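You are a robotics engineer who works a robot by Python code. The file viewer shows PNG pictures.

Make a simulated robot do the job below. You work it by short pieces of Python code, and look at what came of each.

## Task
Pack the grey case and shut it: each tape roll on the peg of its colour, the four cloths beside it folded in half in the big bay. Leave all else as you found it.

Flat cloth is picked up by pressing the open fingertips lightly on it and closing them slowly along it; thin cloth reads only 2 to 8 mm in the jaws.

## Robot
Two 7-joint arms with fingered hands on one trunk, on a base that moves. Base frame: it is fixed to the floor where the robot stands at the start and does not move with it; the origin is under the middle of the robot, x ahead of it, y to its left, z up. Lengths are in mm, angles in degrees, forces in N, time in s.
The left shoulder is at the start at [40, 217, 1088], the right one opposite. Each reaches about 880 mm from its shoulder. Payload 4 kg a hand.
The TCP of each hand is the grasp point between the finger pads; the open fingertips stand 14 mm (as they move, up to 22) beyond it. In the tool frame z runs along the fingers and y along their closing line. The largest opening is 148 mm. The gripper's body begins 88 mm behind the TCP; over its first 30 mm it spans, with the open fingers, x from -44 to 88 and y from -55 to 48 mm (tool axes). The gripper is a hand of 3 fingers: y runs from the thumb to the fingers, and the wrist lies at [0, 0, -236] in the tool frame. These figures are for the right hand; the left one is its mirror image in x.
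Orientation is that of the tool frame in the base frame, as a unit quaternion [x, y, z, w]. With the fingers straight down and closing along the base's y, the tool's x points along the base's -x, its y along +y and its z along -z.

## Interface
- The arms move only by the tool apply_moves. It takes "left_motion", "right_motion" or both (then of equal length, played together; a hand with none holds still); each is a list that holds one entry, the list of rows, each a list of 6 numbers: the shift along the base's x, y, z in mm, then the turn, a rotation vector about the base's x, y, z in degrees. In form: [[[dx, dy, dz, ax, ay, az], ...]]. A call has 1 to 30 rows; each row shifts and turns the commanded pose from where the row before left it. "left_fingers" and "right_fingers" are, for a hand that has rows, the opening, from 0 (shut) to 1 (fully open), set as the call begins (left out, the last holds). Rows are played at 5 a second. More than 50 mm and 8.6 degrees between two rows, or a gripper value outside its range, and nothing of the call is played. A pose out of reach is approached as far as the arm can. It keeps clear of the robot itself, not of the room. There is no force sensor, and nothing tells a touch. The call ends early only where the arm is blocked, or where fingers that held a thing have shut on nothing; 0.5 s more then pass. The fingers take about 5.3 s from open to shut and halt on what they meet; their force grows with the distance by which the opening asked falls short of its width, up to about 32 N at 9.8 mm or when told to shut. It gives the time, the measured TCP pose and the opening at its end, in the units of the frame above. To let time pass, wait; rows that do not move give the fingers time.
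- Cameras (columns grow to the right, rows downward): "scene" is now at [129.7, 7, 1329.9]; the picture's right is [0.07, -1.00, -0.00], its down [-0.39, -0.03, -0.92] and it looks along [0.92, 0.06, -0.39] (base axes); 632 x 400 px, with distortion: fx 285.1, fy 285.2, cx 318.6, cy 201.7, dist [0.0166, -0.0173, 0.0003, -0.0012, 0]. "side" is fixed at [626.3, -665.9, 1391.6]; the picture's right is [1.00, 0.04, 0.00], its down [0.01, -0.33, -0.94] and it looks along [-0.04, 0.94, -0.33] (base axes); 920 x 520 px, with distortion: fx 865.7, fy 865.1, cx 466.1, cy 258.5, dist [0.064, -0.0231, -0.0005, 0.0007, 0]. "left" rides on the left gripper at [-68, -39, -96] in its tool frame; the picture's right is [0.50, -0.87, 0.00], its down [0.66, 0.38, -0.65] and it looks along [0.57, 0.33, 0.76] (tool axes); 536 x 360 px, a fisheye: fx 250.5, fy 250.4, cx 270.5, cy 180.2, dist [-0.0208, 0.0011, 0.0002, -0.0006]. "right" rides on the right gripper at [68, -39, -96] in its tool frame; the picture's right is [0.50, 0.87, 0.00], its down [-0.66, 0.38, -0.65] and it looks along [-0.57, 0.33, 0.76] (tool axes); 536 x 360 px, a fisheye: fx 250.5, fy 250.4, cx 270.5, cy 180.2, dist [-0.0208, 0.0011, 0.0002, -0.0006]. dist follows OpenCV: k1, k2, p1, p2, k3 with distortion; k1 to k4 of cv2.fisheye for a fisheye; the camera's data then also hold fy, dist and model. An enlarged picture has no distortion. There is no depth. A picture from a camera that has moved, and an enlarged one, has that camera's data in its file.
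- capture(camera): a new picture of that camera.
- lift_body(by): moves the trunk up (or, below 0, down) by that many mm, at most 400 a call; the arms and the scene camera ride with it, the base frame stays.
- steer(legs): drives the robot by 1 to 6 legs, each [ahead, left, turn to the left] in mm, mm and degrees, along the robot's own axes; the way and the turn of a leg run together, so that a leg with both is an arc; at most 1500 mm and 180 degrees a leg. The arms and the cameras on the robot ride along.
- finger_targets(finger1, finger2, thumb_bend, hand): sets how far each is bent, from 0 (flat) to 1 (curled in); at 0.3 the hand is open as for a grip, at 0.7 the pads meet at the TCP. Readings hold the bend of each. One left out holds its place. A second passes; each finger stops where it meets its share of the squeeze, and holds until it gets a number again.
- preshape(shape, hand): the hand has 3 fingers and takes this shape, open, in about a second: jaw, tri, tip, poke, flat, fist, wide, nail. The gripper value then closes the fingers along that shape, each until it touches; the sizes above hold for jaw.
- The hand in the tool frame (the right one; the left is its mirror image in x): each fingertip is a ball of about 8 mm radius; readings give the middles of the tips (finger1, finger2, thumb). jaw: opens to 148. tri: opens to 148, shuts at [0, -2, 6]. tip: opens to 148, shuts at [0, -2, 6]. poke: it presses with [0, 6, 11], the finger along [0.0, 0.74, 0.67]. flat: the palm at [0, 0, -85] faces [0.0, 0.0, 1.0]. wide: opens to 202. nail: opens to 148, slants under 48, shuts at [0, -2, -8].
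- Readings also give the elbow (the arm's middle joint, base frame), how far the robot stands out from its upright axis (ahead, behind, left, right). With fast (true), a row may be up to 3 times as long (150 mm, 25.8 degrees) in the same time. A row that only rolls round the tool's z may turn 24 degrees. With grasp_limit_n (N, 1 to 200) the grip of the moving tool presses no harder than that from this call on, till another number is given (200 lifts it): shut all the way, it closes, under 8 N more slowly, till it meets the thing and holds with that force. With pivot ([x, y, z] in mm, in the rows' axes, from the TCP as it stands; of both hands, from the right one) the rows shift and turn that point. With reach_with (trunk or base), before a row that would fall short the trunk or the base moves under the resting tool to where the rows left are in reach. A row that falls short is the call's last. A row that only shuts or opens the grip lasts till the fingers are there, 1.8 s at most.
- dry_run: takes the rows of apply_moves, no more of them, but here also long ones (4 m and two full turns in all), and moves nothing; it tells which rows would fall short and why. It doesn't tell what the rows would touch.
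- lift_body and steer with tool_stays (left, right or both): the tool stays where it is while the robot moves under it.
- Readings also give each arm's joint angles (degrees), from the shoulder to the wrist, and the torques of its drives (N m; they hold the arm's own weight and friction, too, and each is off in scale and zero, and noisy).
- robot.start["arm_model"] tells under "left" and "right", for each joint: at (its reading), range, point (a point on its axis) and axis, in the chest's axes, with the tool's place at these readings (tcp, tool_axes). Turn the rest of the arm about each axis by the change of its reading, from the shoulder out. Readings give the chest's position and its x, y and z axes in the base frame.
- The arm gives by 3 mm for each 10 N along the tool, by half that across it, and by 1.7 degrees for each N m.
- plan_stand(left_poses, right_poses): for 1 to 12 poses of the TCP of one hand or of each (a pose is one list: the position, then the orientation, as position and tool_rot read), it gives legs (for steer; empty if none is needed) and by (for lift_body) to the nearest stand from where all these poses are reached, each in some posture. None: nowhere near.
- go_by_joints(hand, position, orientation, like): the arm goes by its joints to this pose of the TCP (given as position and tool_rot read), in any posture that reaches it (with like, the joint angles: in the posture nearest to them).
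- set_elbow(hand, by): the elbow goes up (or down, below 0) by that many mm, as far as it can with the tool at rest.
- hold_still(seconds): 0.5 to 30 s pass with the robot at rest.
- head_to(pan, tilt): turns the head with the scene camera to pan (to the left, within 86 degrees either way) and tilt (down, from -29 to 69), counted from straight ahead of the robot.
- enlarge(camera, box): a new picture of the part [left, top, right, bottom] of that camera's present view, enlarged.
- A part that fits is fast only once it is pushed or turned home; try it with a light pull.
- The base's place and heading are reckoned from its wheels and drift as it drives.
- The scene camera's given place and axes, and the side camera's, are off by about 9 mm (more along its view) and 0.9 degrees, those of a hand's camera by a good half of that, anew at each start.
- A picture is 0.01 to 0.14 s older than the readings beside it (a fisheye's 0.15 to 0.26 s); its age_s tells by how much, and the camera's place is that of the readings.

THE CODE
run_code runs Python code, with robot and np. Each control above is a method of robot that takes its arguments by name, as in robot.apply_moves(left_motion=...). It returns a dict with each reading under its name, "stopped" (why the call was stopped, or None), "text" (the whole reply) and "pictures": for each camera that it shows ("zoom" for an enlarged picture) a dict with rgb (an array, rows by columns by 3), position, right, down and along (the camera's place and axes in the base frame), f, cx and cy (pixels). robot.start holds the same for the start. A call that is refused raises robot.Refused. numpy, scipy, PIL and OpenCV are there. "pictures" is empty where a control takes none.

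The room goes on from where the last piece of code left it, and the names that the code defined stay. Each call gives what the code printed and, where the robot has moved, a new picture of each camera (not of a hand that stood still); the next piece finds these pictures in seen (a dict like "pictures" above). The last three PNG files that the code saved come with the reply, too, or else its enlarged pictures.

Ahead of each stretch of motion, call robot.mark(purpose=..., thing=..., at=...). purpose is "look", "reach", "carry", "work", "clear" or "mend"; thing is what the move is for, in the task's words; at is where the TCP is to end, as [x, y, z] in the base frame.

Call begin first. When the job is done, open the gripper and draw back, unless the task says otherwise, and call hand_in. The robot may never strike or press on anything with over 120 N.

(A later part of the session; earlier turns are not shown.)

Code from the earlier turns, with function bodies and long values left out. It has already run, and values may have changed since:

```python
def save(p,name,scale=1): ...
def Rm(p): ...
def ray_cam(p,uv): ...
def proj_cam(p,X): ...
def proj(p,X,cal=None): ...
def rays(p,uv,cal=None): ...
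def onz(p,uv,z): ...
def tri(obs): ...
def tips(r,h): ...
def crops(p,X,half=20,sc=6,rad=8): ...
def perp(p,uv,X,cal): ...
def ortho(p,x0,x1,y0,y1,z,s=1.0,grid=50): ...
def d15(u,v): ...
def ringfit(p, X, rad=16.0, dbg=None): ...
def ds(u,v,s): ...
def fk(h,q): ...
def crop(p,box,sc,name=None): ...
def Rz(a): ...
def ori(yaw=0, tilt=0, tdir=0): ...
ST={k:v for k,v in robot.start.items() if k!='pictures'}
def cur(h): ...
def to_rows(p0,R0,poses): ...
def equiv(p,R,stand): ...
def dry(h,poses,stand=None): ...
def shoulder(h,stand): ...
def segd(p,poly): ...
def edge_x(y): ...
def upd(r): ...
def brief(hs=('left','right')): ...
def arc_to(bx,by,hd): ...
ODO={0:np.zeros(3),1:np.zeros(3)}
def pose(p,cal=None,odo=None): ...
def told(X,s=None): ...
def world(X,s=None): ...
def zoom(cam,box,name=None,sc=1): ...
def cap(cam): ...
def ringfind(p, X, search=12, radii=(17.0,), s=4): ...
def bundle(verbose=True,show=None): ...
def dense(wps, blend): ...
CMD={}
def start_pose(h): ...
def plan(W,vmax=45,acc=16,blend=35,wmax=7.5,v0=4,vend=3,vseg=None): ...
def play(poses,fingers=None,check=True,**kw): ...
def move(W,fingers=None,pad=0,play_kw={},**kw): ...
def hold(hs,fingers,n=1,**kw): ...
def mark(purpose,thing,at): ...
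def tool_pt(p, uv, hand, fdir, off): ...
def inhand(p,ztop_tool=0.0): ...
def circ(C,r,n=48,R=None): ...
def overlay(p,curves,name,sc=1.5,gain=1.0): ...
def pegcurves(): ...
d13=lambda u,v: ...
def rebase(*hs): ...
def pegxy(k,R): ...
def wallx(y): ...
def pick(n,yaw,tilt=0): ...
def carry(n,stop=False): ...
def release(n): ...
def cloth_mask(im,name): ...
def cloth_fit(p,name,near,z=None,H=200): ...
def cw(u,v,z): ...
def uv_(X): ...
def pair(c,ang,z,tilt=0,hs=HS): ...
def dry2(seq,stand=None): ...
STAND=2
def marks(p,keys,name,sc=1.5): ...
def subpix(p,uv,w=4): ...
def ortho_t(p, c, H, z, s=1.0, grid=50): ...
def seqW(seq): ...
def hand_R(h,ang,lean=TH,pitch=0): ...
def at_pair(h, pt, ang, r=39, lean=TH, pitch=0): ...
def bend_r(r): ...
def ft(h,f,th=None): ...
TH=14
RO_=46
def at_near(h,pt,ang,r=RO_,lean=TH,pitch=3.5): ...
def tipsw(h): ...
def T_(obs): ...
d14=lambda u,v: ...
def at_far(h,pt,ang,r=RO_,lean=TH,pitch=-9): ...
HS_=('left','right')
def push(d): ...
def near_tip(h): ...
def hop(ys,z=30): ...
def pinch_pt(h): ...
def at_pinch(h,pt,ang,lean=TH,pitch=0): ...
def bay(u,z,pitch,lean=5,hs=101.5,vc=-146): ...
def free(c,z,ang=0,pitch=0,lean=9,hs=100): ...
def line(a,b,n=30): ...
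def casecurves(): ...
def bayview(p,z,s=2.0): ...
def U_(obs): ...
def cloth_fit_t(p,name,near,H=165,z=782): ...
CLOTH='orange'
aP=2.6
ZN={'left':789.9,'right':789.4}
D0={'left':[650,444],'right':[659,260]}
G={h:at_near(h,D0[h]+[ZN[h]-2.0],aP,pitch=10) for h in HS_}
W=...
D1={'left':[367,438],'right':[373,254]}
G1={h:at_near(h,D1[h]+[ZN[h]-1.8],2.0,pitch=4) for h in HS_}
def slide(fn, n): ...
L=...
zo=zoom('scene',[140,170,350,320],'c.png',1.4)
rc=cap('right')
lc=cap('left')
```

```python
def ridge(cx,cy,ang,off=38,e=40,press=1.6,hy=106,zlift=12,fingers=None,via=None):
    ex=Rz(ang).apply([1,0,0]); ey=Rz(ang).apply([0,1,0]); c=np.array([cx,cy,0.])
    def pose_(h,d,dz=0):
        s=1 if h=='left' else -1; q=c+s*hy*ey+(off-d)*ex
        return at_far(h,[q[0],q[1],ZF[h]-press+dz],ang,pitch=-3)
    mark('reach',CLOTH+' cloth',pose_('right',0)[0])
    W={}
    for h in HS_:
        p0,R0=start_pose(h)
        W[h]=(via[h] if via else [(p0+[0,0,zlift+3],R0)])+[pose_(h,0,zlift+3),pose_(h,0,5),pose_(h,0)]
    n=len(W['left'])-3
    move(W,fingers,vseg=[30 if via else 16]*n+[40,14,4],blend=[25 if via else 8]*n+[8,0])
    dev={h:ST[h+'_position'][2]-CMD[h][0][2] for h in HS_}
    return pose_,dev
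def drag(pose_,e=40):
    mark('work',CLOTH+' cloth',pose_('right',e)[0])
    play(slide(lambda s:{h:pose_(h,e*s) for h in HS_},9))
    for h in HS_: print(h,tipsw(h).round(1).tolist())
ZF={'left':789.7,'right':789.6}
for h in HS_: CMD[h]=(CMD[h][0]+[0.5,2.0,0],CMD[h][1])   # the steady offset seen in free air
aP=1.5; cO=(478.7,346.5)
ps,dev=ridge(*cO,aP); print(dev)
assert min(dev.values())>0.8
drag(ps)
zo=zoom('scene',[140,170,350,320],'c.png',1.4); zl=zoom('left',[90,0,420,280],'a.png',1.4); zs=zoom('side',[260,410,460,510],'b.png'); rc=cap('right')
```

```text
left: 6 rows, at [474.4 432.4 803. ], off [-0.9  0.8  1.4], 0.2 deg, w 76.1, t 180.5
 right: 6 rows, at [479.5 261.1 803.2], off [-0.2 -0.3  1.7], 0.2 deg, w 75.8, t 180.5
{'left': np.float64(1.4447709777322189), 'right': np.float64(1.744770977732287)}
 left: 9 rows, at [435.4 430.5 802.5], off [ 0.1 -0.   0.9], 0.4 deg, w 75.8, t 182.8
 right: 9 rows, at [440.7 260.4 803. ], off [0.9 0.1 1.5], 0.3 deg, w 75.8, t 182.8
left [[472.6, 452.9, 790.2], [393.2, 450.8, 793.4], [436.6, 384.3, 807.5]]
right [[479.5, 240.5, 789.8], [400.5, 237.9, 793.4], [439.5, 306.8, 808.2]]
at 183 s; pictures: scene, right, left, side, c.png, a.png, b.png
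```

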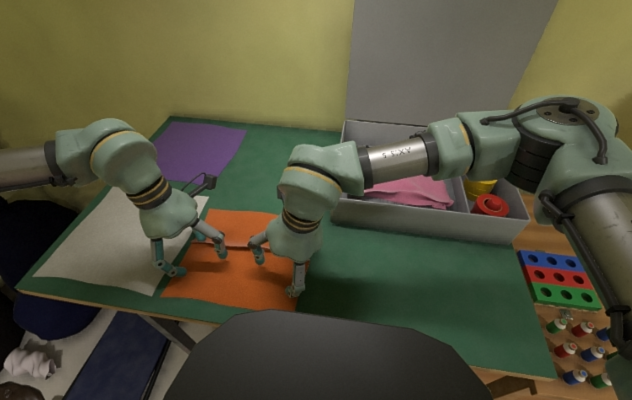

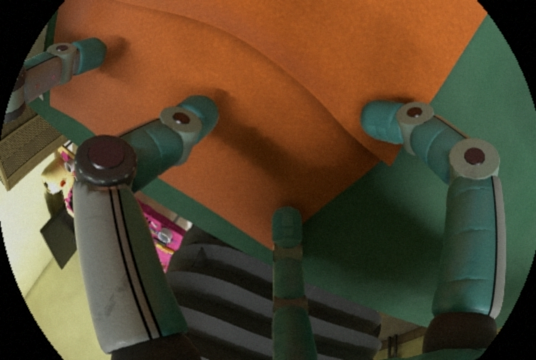

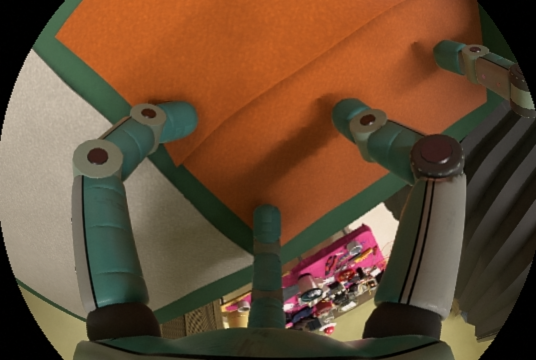

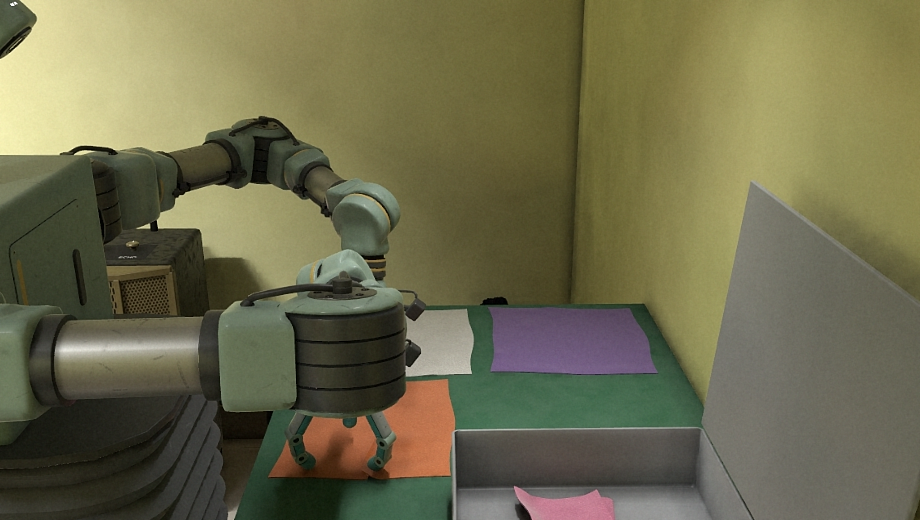

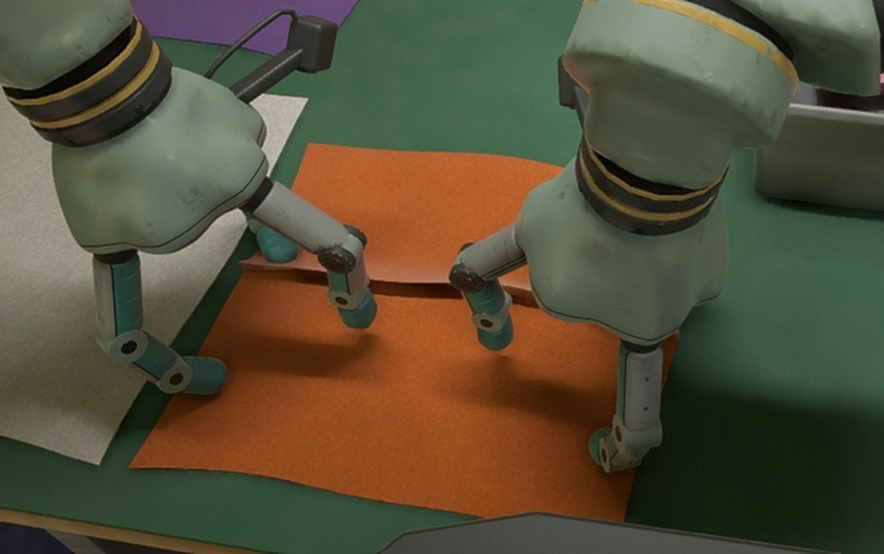

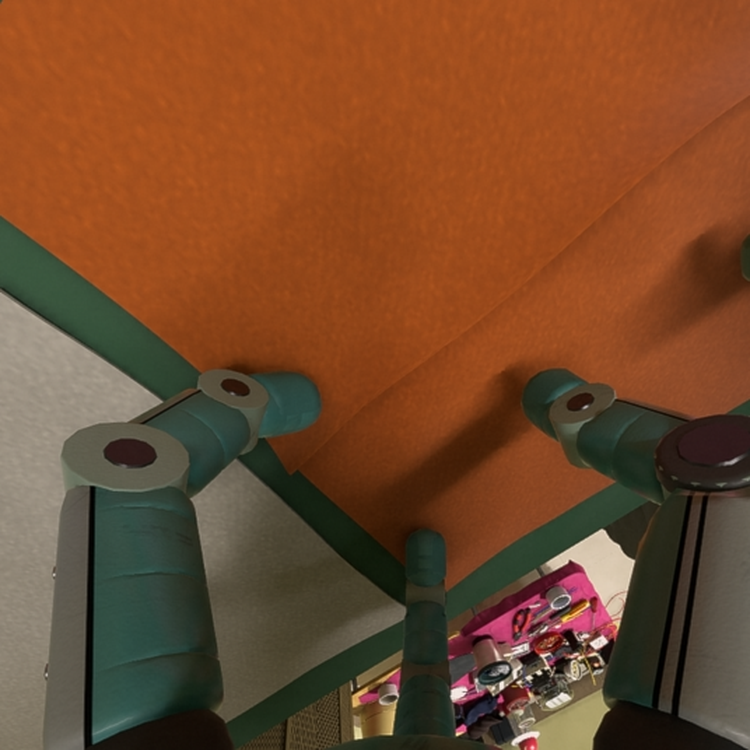

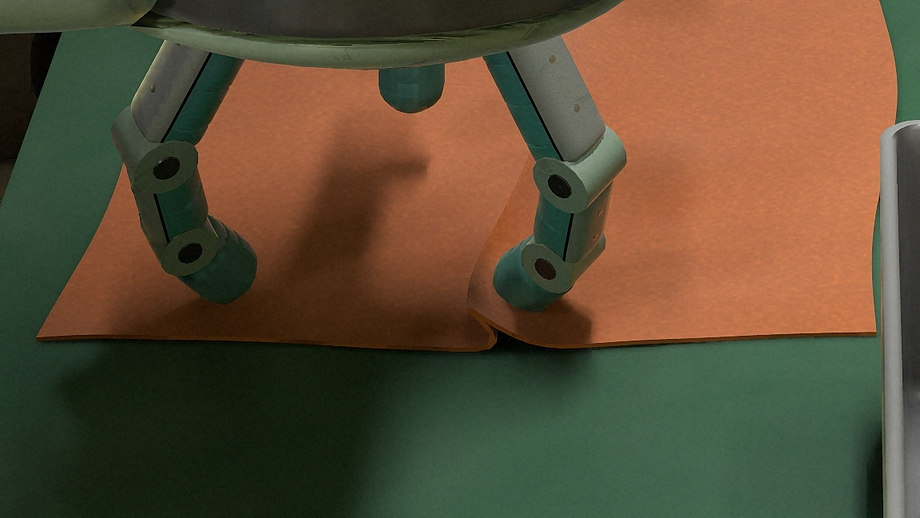

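```python
lc=cap('left')
print('crest R',T_([(zs,(468,309)),(rc,(393,164))]),'crest L',T_([(zl,d14(291,476)),(zo,d14(240,262))]))
for nm,p,uv in [('nr',zs,(37,339)),('fr',zs,(876,333)),('valley r',zs,(497,338)),('nr',rc,(278,254)),('fl',zo,d14(308,144)),('fl',lc,(54,39)),('nl',zo,d14(130,467))]:
    print(nm,p['cam'],told(onz(p,uv,782.5)).round(1))
zs2=zoom('side',[335,458,405,492],'b.png')
save(np.hstack([ortho_t(p,(460,348),150,790,1.4) for p in (rc,lc,zo)]),'a.png')
```

```text
crest R (array([469.8, 219.8, 795.1]), array([1.5, 1.5])) crest L (array([457.9, 464.5, 801.4]), array([1.1, 1.1]))
nr side [357.5 221.5 782.5]
fr side [577.  229.5 782.5]
valley r side [477.8 224.8 782.5]
nr right [353.  216.7 782.5]
fl scene [558.  478.3 782.5]
fl left [552.2 480.6 782.5]
nl scene [345.8 468.2 782.5]
at 183 s; pictures: b.png, a.png
```

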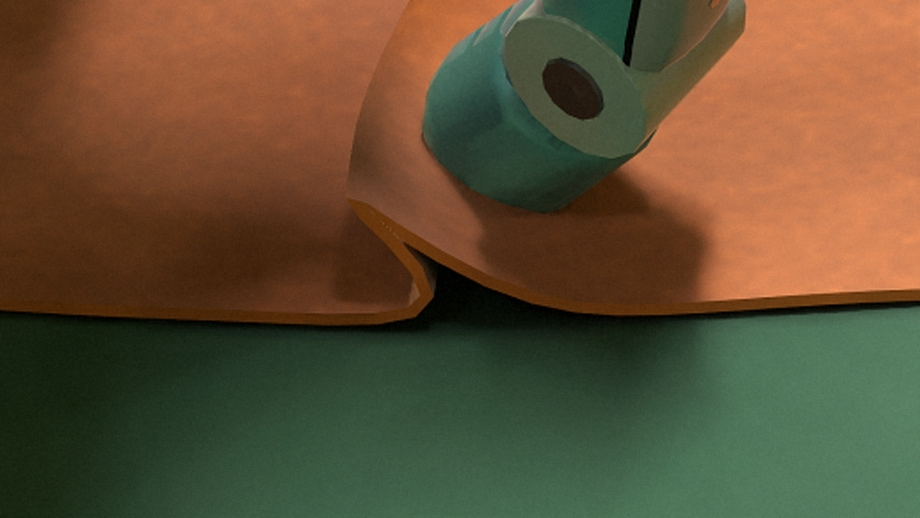

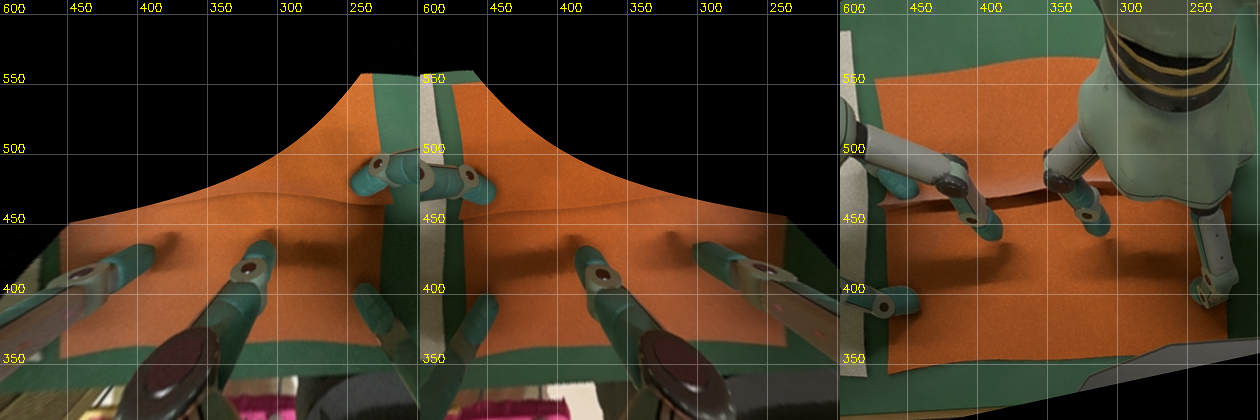

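```python
aP=2.5
N0={'left':np.array([440.,453]),'right':np.array([447.,240])}; DN={'left':21,'right':20}
def pn(h,d,dz=0): return at_near(h,list(N0[h]+[d,0])+[ZN[h]-1.7+dz],aP,pitch=3)
mark('work','orange cloth',pn('right',20)[0])
W={h:[(start_pose(h)[0]+[2,0,7],start_pose(h)[1]),pn(h,-3,8),pn(h,0,4),pn(h,0)] for h in HS_}
move(W,vseg=[10,18,8,4],blend=[4,3,0])
play(slide(lambda s:{h:pn(h,DN[h]*s) for h in HS_},6))
for h in HS_: print(h,tipsw(h).round(1).tolist())
zo=zoom('scene',[160,190,330,300],'c.png',1.4); zl=zoom('left',[170,100,330,260],'a.png',1.3); zs=zoom('side',[300,445,440,500],'b.png'); rc=cap('right')
```

```text
left: 5 rows, at [478.3 434.3 803.4], off [-1.8  0.4  1.7], 0.2 deg, w 76.1, t 184.5
 right: 5 rows, at [484.  262.4 802.8], off [-1.2 -0.2  1.6], 0.4 deg, w 76.1, t 184.5
 left: 6 rows, at [499.7 434.2 802.7], off [-1.4  0.3  1. ], 0.4 deg, w 74.3, t 186.4
 right: 6 rows, at [503.7 262.6 802.4], off [-1.5  0.   1.2], 0.6 deg, w 76.5, t 186.4
left [[538.6, 456.1, 793.1], [463.1, 453.8, 790.4], [501.4, 388.0, 807.7]]
right [[545.1, 243.2, 793.0], [464.9, 239.5, 789.2], [501.3, 309.0, 807.5]]
at 186 s; pictures: scene, right, left, side, c.png, a.png, b.png
```

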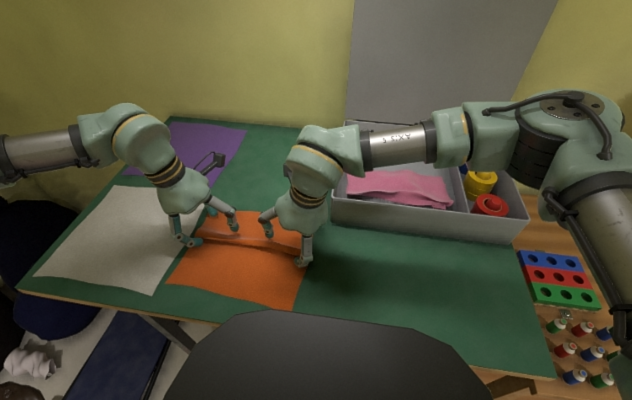

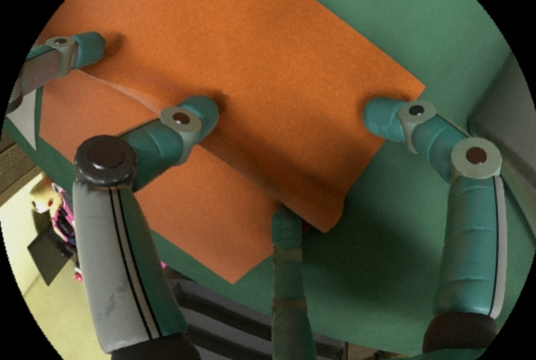

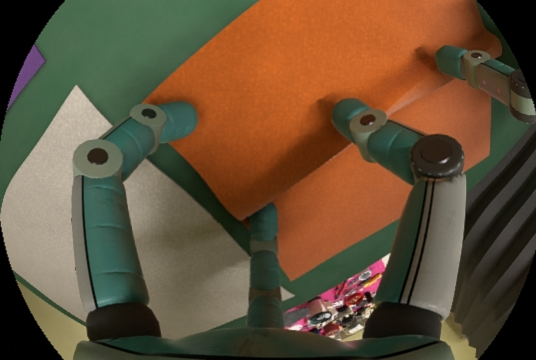

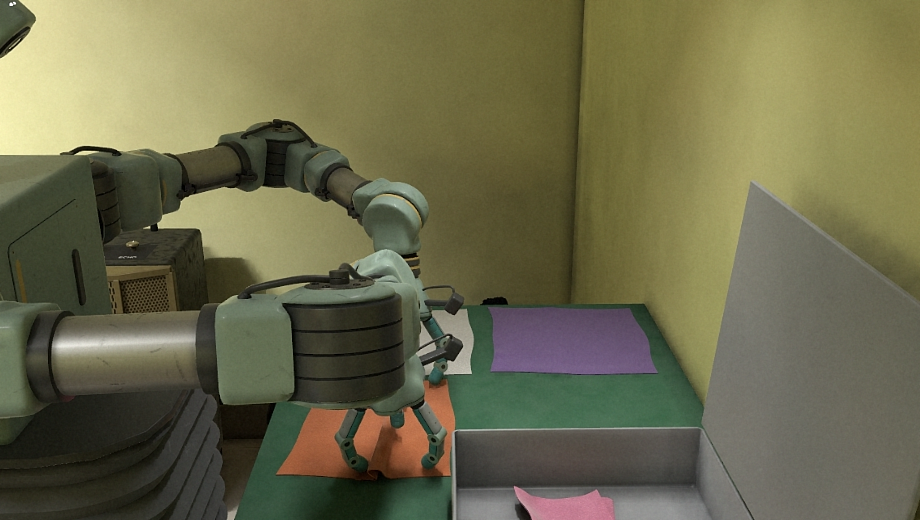

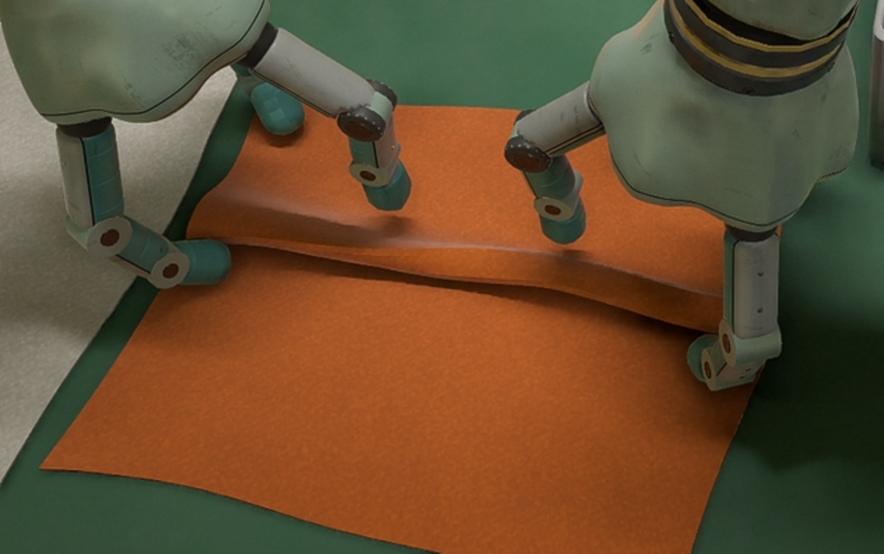

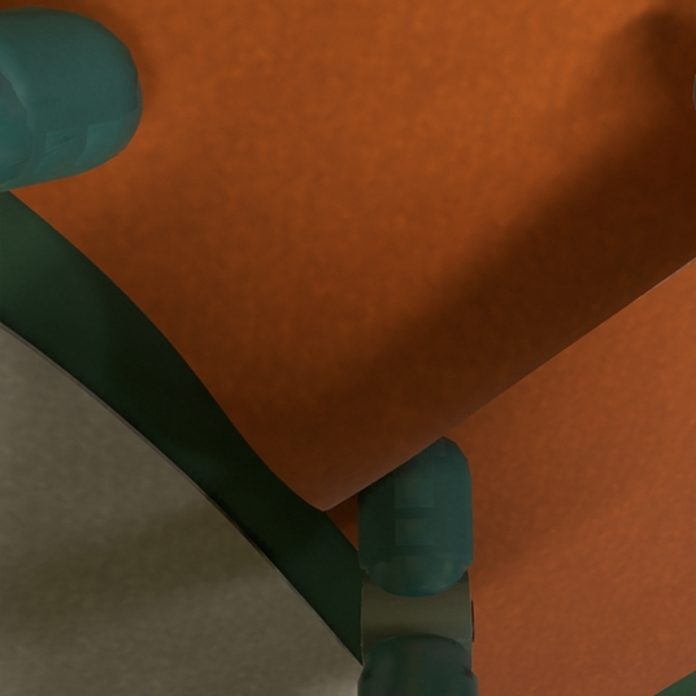

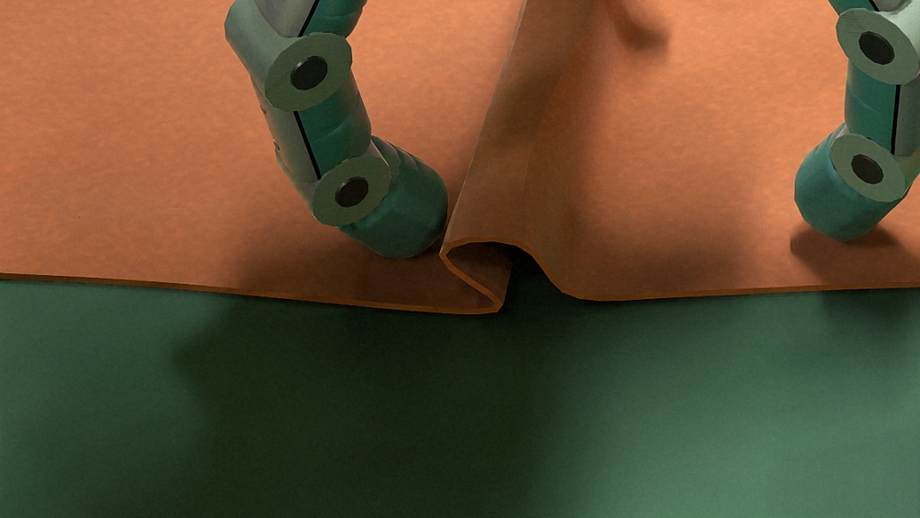

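```python
zs3=zoom('side',[265,440,465,500],'b.png'); lc=cap('left'); zr=zoom('right',[200,60,440,300],'a.png',1.3)
print('crest R',T_([(zs,(441,250)),(rc,(327,233))]),'crest L',T_([(zl,d13(326,511)),(zo,d14(187,236))]))
for nm,p,uv in [('valley r',zs,(503,310)),('foot r',zs,(577,298)),('nr',rc,(233,284)),('fr',rc,(425,90)),('nl',zo,d14(39,468)),('nl',lc,(291,281))]:
    print(nm,p['cam'],told(onz(p,uv,782.5)).round(1))
save(np.hstack([ortho_t(p,(470,348),150,782.5,1.4) for p in (rc,lc,zo)]),'c.png')
```

```text
crest R (array([477.6, 217.9, 795.9]), array([0.5, 0.5])) crest L (array([470.9, 464.4, 796.7]), array([0.8, 0.8]))
valley r side [488.8 218.6 782.5]
foot r side [501.9 222.7 782.5]
nr right [363.4 227.7 782.5]
fr right [571.1 229.2 782.5]
nl scene [370.8 475.2 782.5]
nl left [372.8 475.3 782.5]
at 186 s; pictures: b.png, a.png, c.png
```

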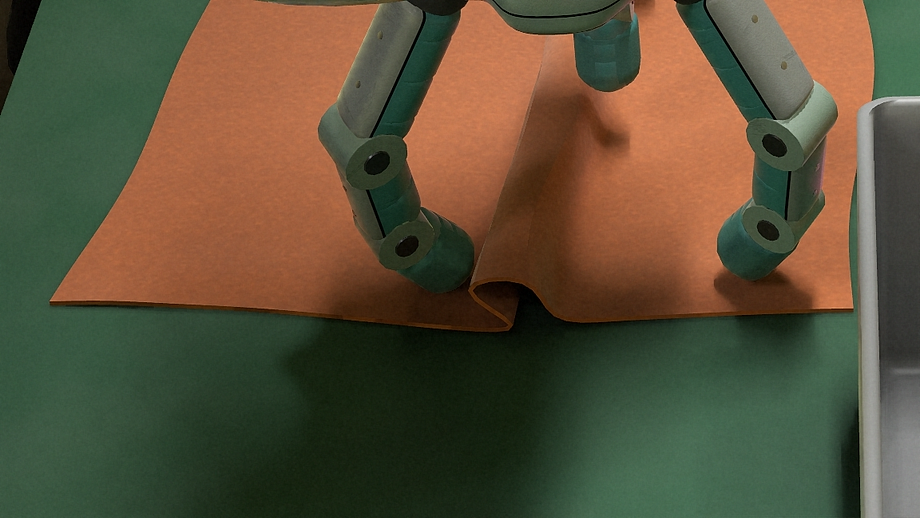

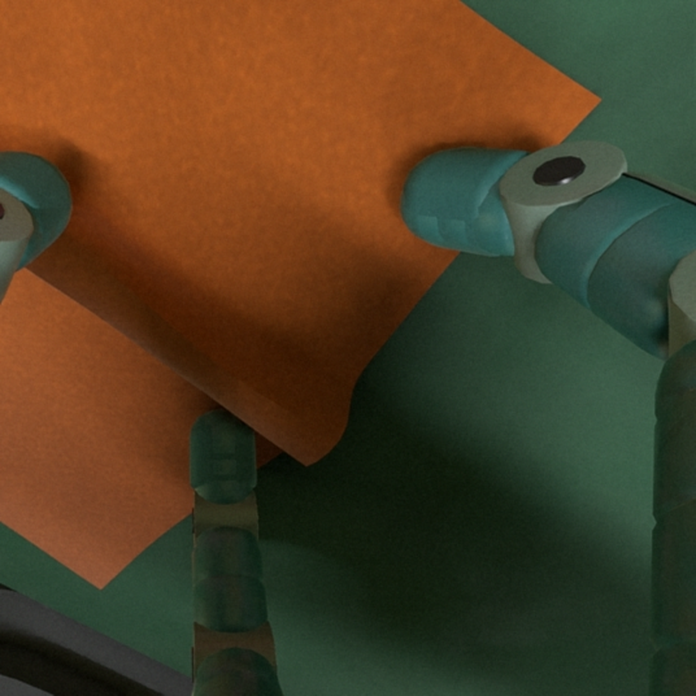

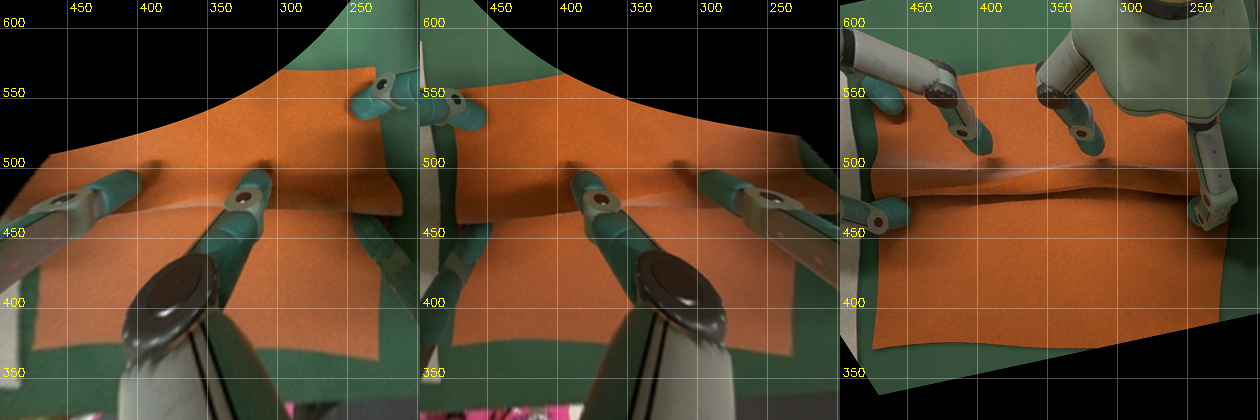

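```python
def on_y(p,uv,y):
    o,d=rays(p,uv); o=told(o); d=Rz(-ODO[STAND][2]).apply(d[0]); return o+d*(y-o[1])/d[1]
zo2=zoom('scene',[180,205,225,255],'c.png',1.4)
zl3=zoom('left',[120,80,330,300],'a.png',1.4)
for uv in [(0,193),(80,262),(160,340),(215,410),(260,460),(300,497),(326,511)]:
    print(uv,[on_y(zl,d13(*uv),y).round(0)[[0,2]] for y in (464,469,474)])
zr3=zoom('right',[20,30,180,160]); overlay(zr3,[],'b.png',1.4,1.3)
```

```text
(0, 193) [array([535., 810.]), array([533., 798.]), array([531., 785.])]
(80, 262) [array([524., 806.]), array([520., 794.]), array([516., 781.])]
(160, 340) [array([510., 804.]), array([505., 791.]), array([499., 778.])]
(215, 410) [array([499., 806.]), array([493., 793.]), array([486., 781.])]
(260, 460) [array([490., 806.]), array([482., 793.]), array([474., 781.])]
(300, 497) [array([480., 804.]), array([471., 791.]), array([462., 779.])]
(326, 511) [array([473., 800.]), array([463., 787.]), array([453., 774.])]
at 186 s; pictures: c.png, a.png, b.png
```

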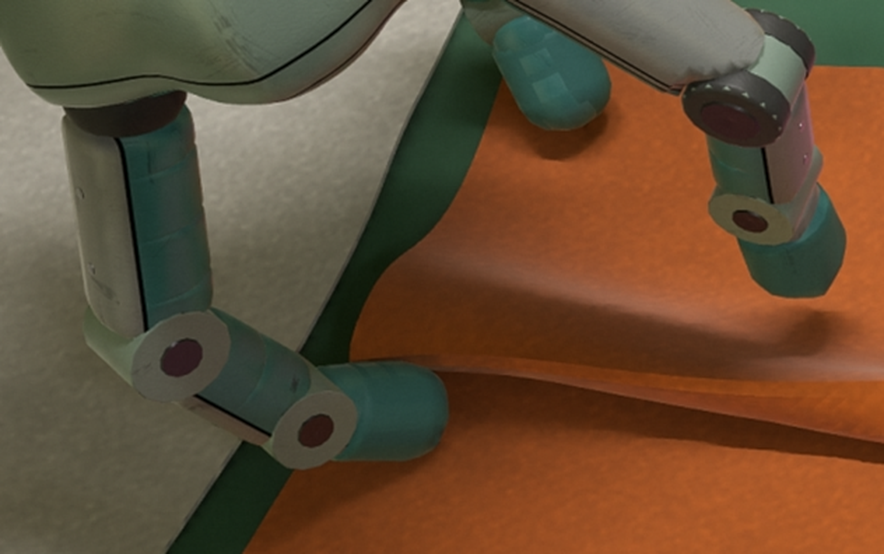

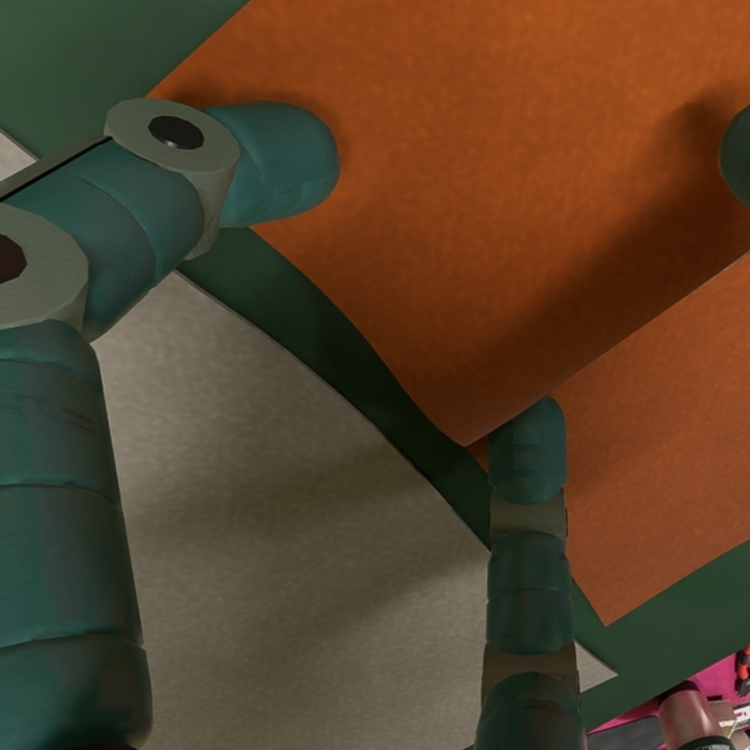

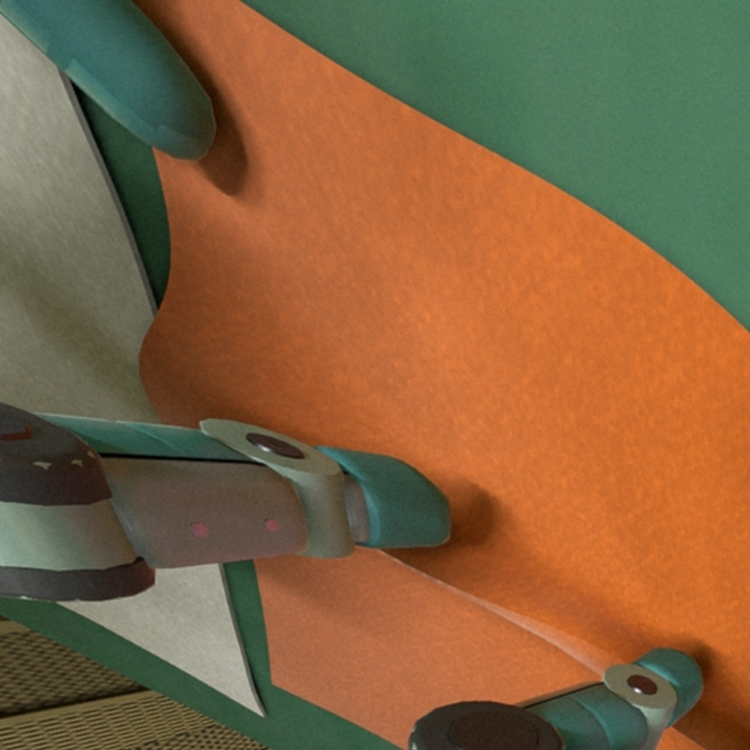

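```python
def pinch(C,two=True):
    G={h:at_pair(h,list(C[h])+[ZN[h]+1.2],aP,RO_,TH) for h in HS_}
    mark('work',CLOTH+' cloth',G['right'][0])
    move({h:[(start_pose(h)[0]+[0,0,4],start_pose(h)[1]),(G[h][0]+[0,0,2],G[h][1]),G[h]] for h in HS_},vseg=[6,14,4],blend=3)
    if two:
        ft('left',0.63); ft('right',0.63)
        play({h:[(start_pose(h)[0]+[0,5 if h=='left' else -5,-2.6],start_pose(h)[1])] for h in HS_})
    ft('left',0.715); ft('right',0.715)
pinch({'left':[476,455],'right':[480,235]})
zo=zoom('scene',[160,190,330,300],'c.png',1.4); zl=zoom('left',[170,70,370,250],'a.png',1.3); zs=zoom('side',[265,440,465,500],'b.png')
```

```text
left: 4 rows, at [476.2 433.  803.1], off [-0.7 -1.2  0.6], 0.3 deg, w 75.8, t 188.4
 right: 4 rows, at [479.5 254.1 802. ], off [ 0.4 -1.7  0. ], 0.4 deg, w 76.0, t 188.4
  left bend [0.62, 0.63, 0.49] tips [[-19.1, 11.2, 6.5], [19.5, 10.6, 5.8], [0.2, -46.1, 6.1]] off [-0.7 -1.2  0.6] pair z [794.2 794.8] t 189.2
  right bend [0.62, 0.62, 0.49] tips [[19.1, 10.8, 5.3], [-19.1, 10.9, 6.1], [-0.1, -46.3, 6.1]] off [ 0.5 -1.8 -0.1] pair z [794.2 793.4] t 190.1
 left: 1 rows, at [476.3 438.1 800.4], off [-0.6 -1.1  0.5], 0.2 deg, w 44.5, t 190.9
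 right: 1 rows, at [479.3 248.7 798.7], off [ 0.2 -2.1 -0.7], 0.2 deg, w 44.8, t 190.9
  left bend [0.69, 0.7, 0.49] tips [[-9.2, 4.2, 5.4], [8.1, 4.0, 6.1], [0.2, -46.1, 6.1]] off [-0.6 -1.1  0.5] pair z [794.2 793.5] t 191.8
  right bend [0.69, 0.69, 0.49] tips [[8.9, 4.6, 6.0], [-9.3, 3.8, 6.5], [-0.1, -46.3, 6.1]] off [ 0.2 -2.3 -0.7] pair z [791.8 791.5] t 192.7
at 193 s; pictures: scene, right, left, side, c.png, a.png, b.png
```

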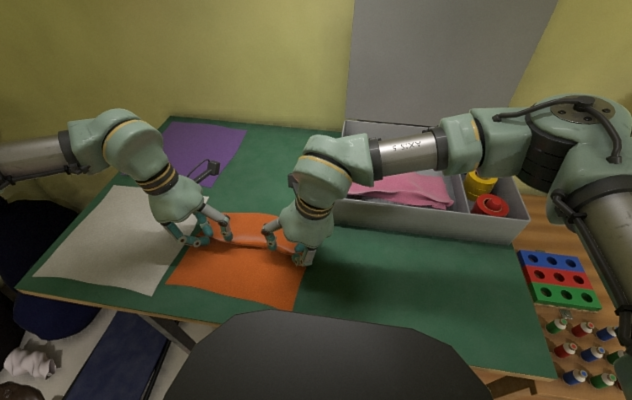

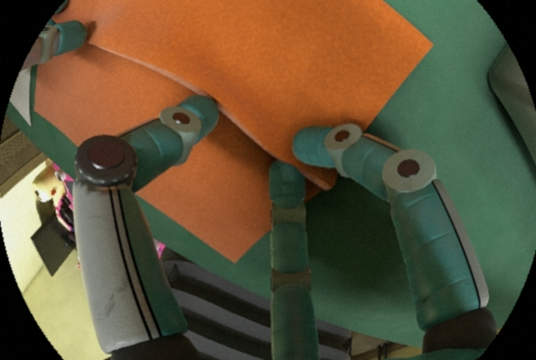

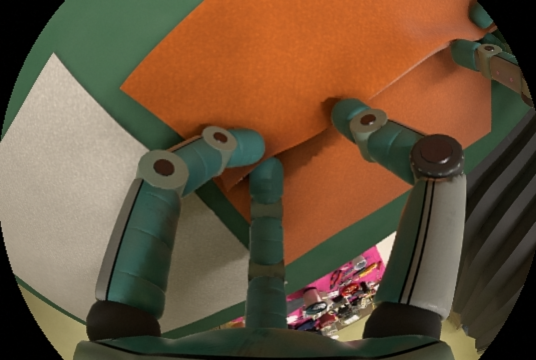

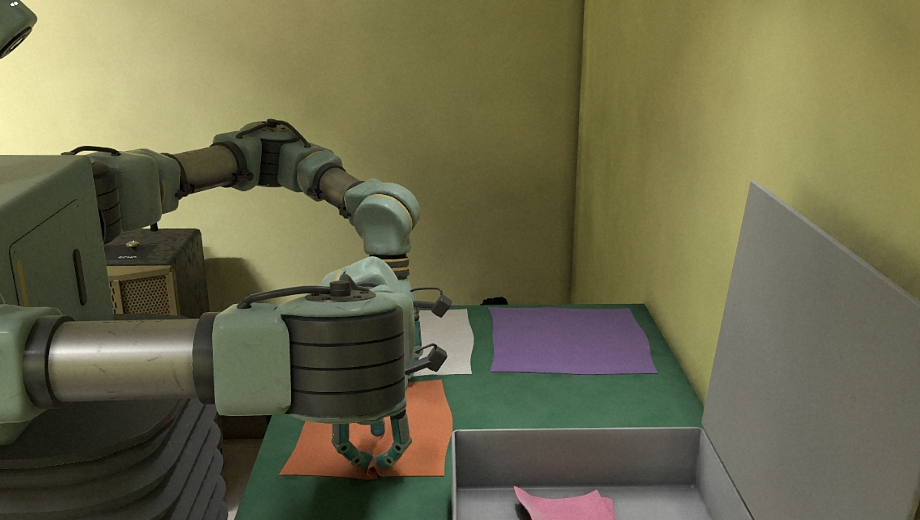

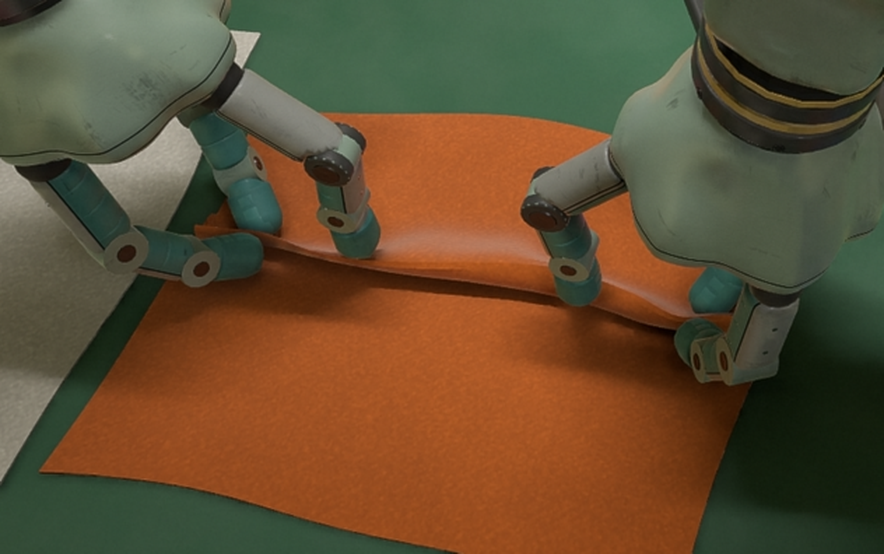

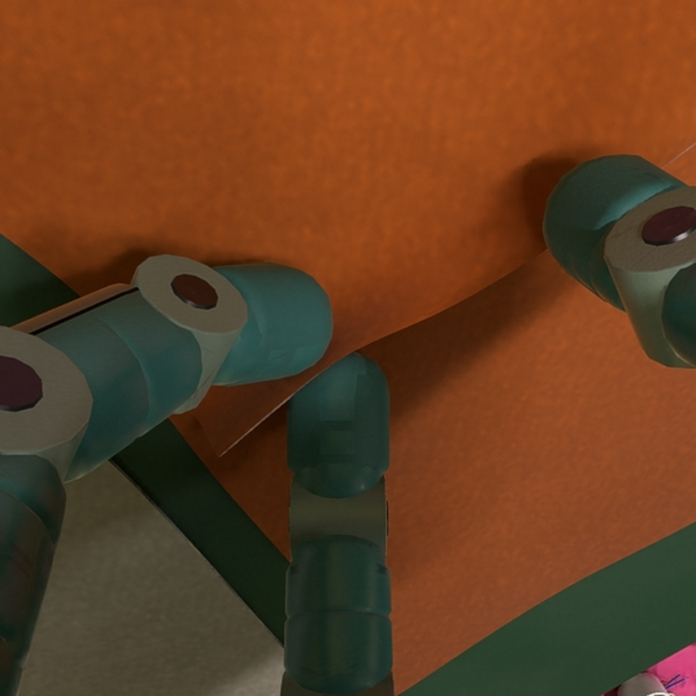

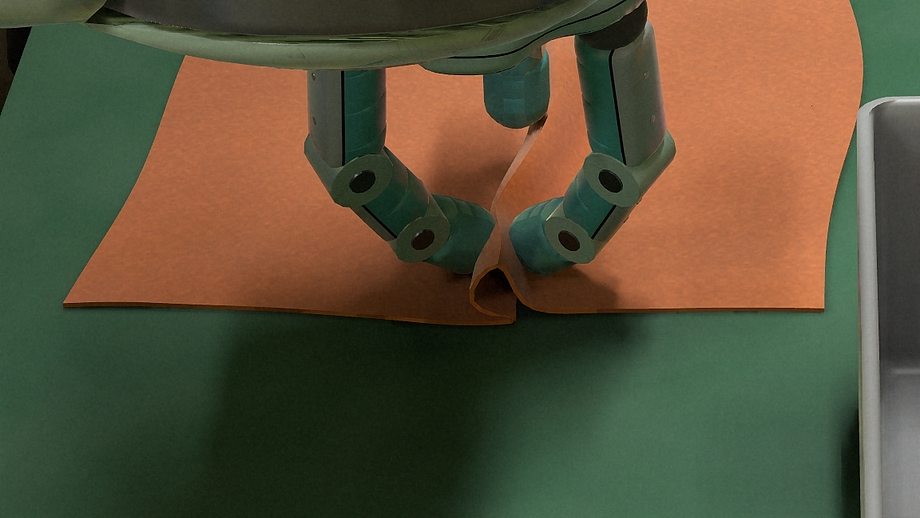

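```python
import inspect
names=['start_pose','rebase','plan','play','move','hold','slide','seqW','mark','brief','upd','ori','hand_R','at_pair','at_near','at_far','at_pinch','pinch_pt','bay','free','ridge','drag','pinch','ft','tipsw']
brief()
print(CLOTH,aP,ZN,ZF,TH,RO_)
```

```text
left [476.3 438.  800.4] z [ 0.013 -0.24  -0.971] yaw 2.5 w 35.6 elbow [260.0, 673.0, 1078.0] q [88.0, 65.1, -98.5, 116.0, -110.3, 83.5, -66.8]
right [479.3 248.5 798.7] z [-0.011  0.236 -0.972] yaw -177.5 w 36.4 elbow [503.0, -80.0, 1096.0] q [92.2, 7.2, -103.7, 104.8, -114.7, 74.0, -10.5]
t 192.7 base [79.2, 122.2, 4.5] chest [85.2, 124.4, 1088.0]
orange 2.5 {'left': 789.9, 'right': 789.4} {'left': 789.7, 'right': 789.6} 14 46
at 193 s; pictures: none, as the robot has not moved
```

```python
from PIL import Image
for c in ['scene','side']:
    r=robot.capture(camera=c); p=r['pictures'][c]
    im=Image.fromarray(p['rgb']); im=im.resize((im.width*2,im.height*2),Image.LANCZOS); im.save(f'/tmp/now_{c}.png')
```

```text
at 193 s; pictures: now_scene.png, now_side.png
```

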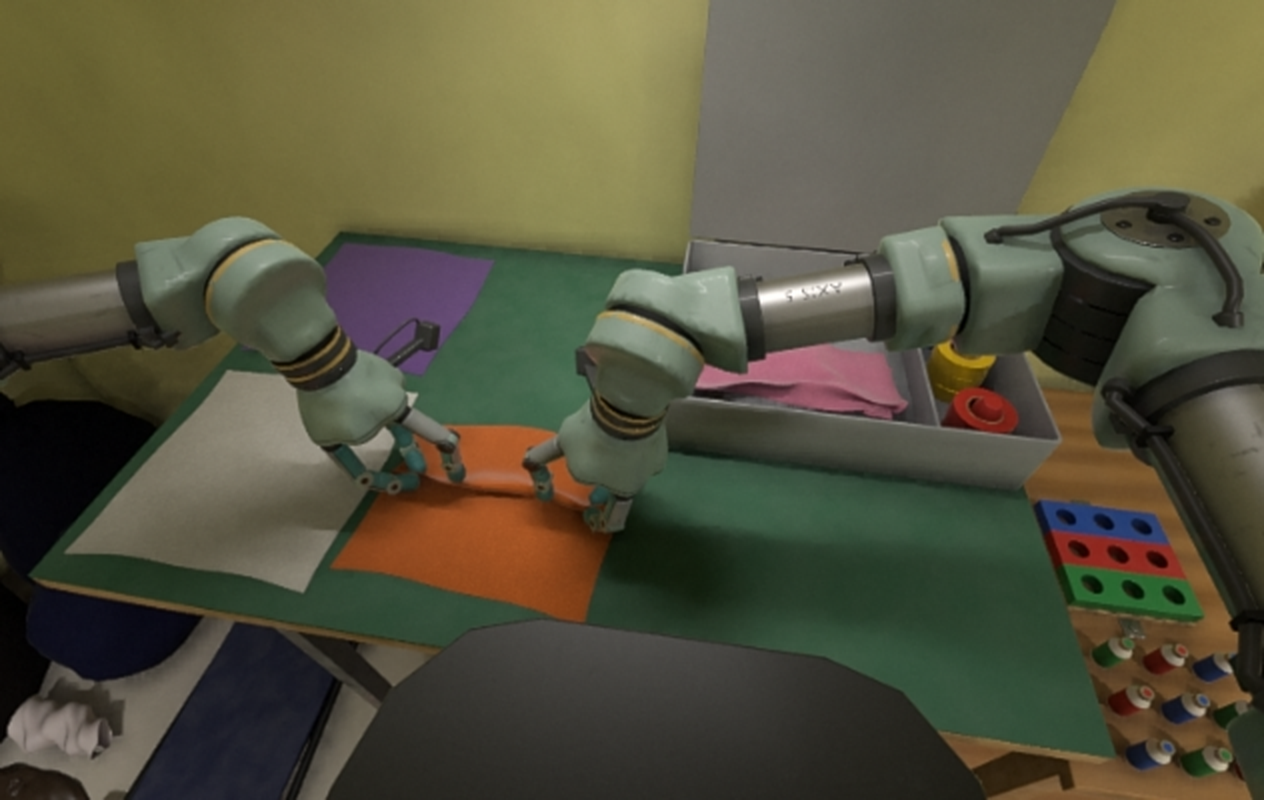

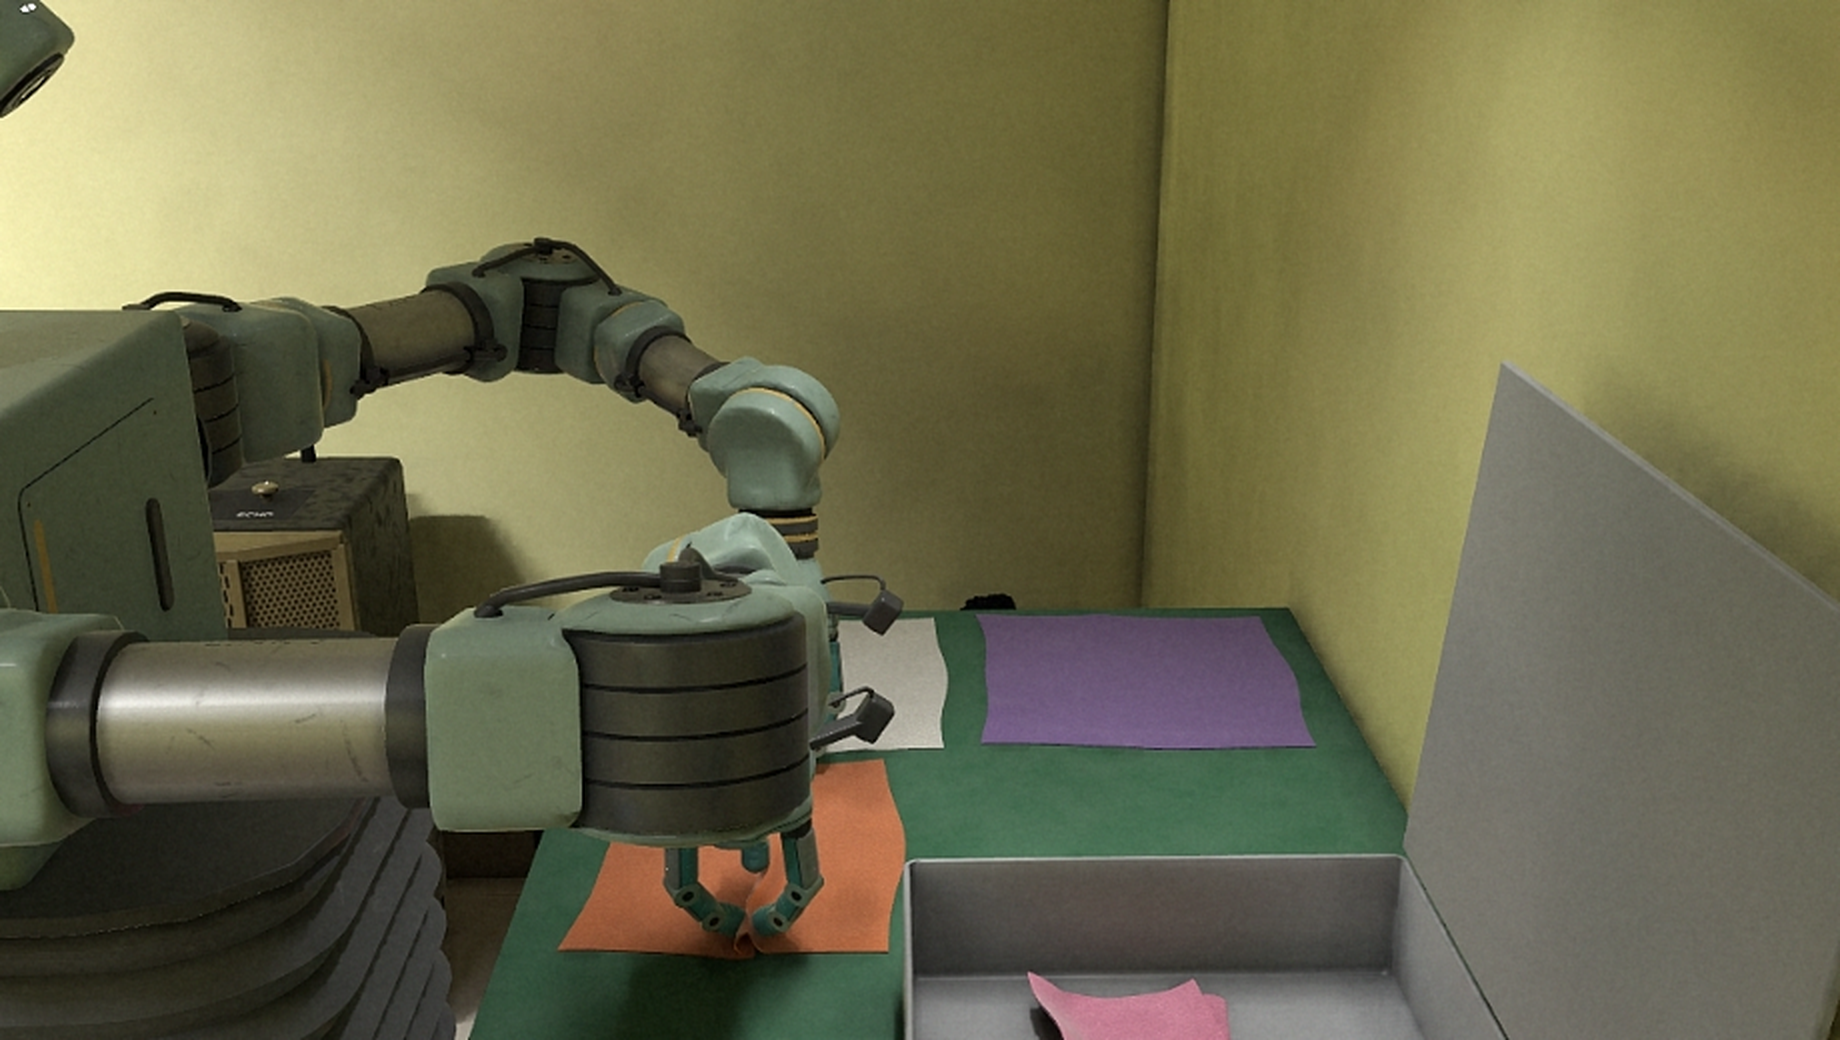

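```python
P0={h:pinch_pt(h) for h in HS_}; print(P0)
c=(P0['left']+P0['right'])/2; hs0=np.linalg.norm((P0['left']-P0['right'])[:2])/2; print(c,hs0)
W={}
for h in HS_:
    s=1 if h=='left' else -1
    W[h]=[at_pinch(h,P0[h]+[0,2*s,40],aP), free((c[0]+3,c[1]-4),950,aP,0,9,hs0+3)[h]]
print(dry2([{h:W[h][i] for h in HS_} for i in range(2)]))
mark('carry','orange cloth',W['right'][-1][0])
r=move(W,vseg=[14,25])
brief()
```

```text
{'left': array([476.804, 441.582, 793.097]), 'right': array([479.196, 248.418, 792.597])}
[478.    345.    792.847] 96.58933087373899
every row is in reach
 left: 9 rows, at [476.4 436.1 957.2], off [-0.4 -1.4  0.6], 0.2 deg, w 35.6, t 195.1
 right: 9 rows, at [485.6 243.1 956.7], off [ 0.4 -1.4  0.1], 0.2 deg, w 35.6, t 195.1
left [476.4 436.1 957.2] z [ 0.008 -0.159 -0.987] yaw 2.6 w 35.6 elbow [269.0, 661.0, 1154.0] q [110.3, 61.6, -96.0, 115.2, -105.6, 108.6, -72.4]
right [485.6 243.1 956.7] z [-0.009  0.155 -0.988] yaw -177.5 w 35.6 elbow [482.0, -75.0, 1210.0] q [110.1, 6.3, -95.1, 99.5, -97.8, 89.6, -23.2]
t 195.1 base [79.2, 122.2, 4.5] chest [85.2, 124.4, 1086.4]
at 195 s; pictures: scene, right, left, side
```

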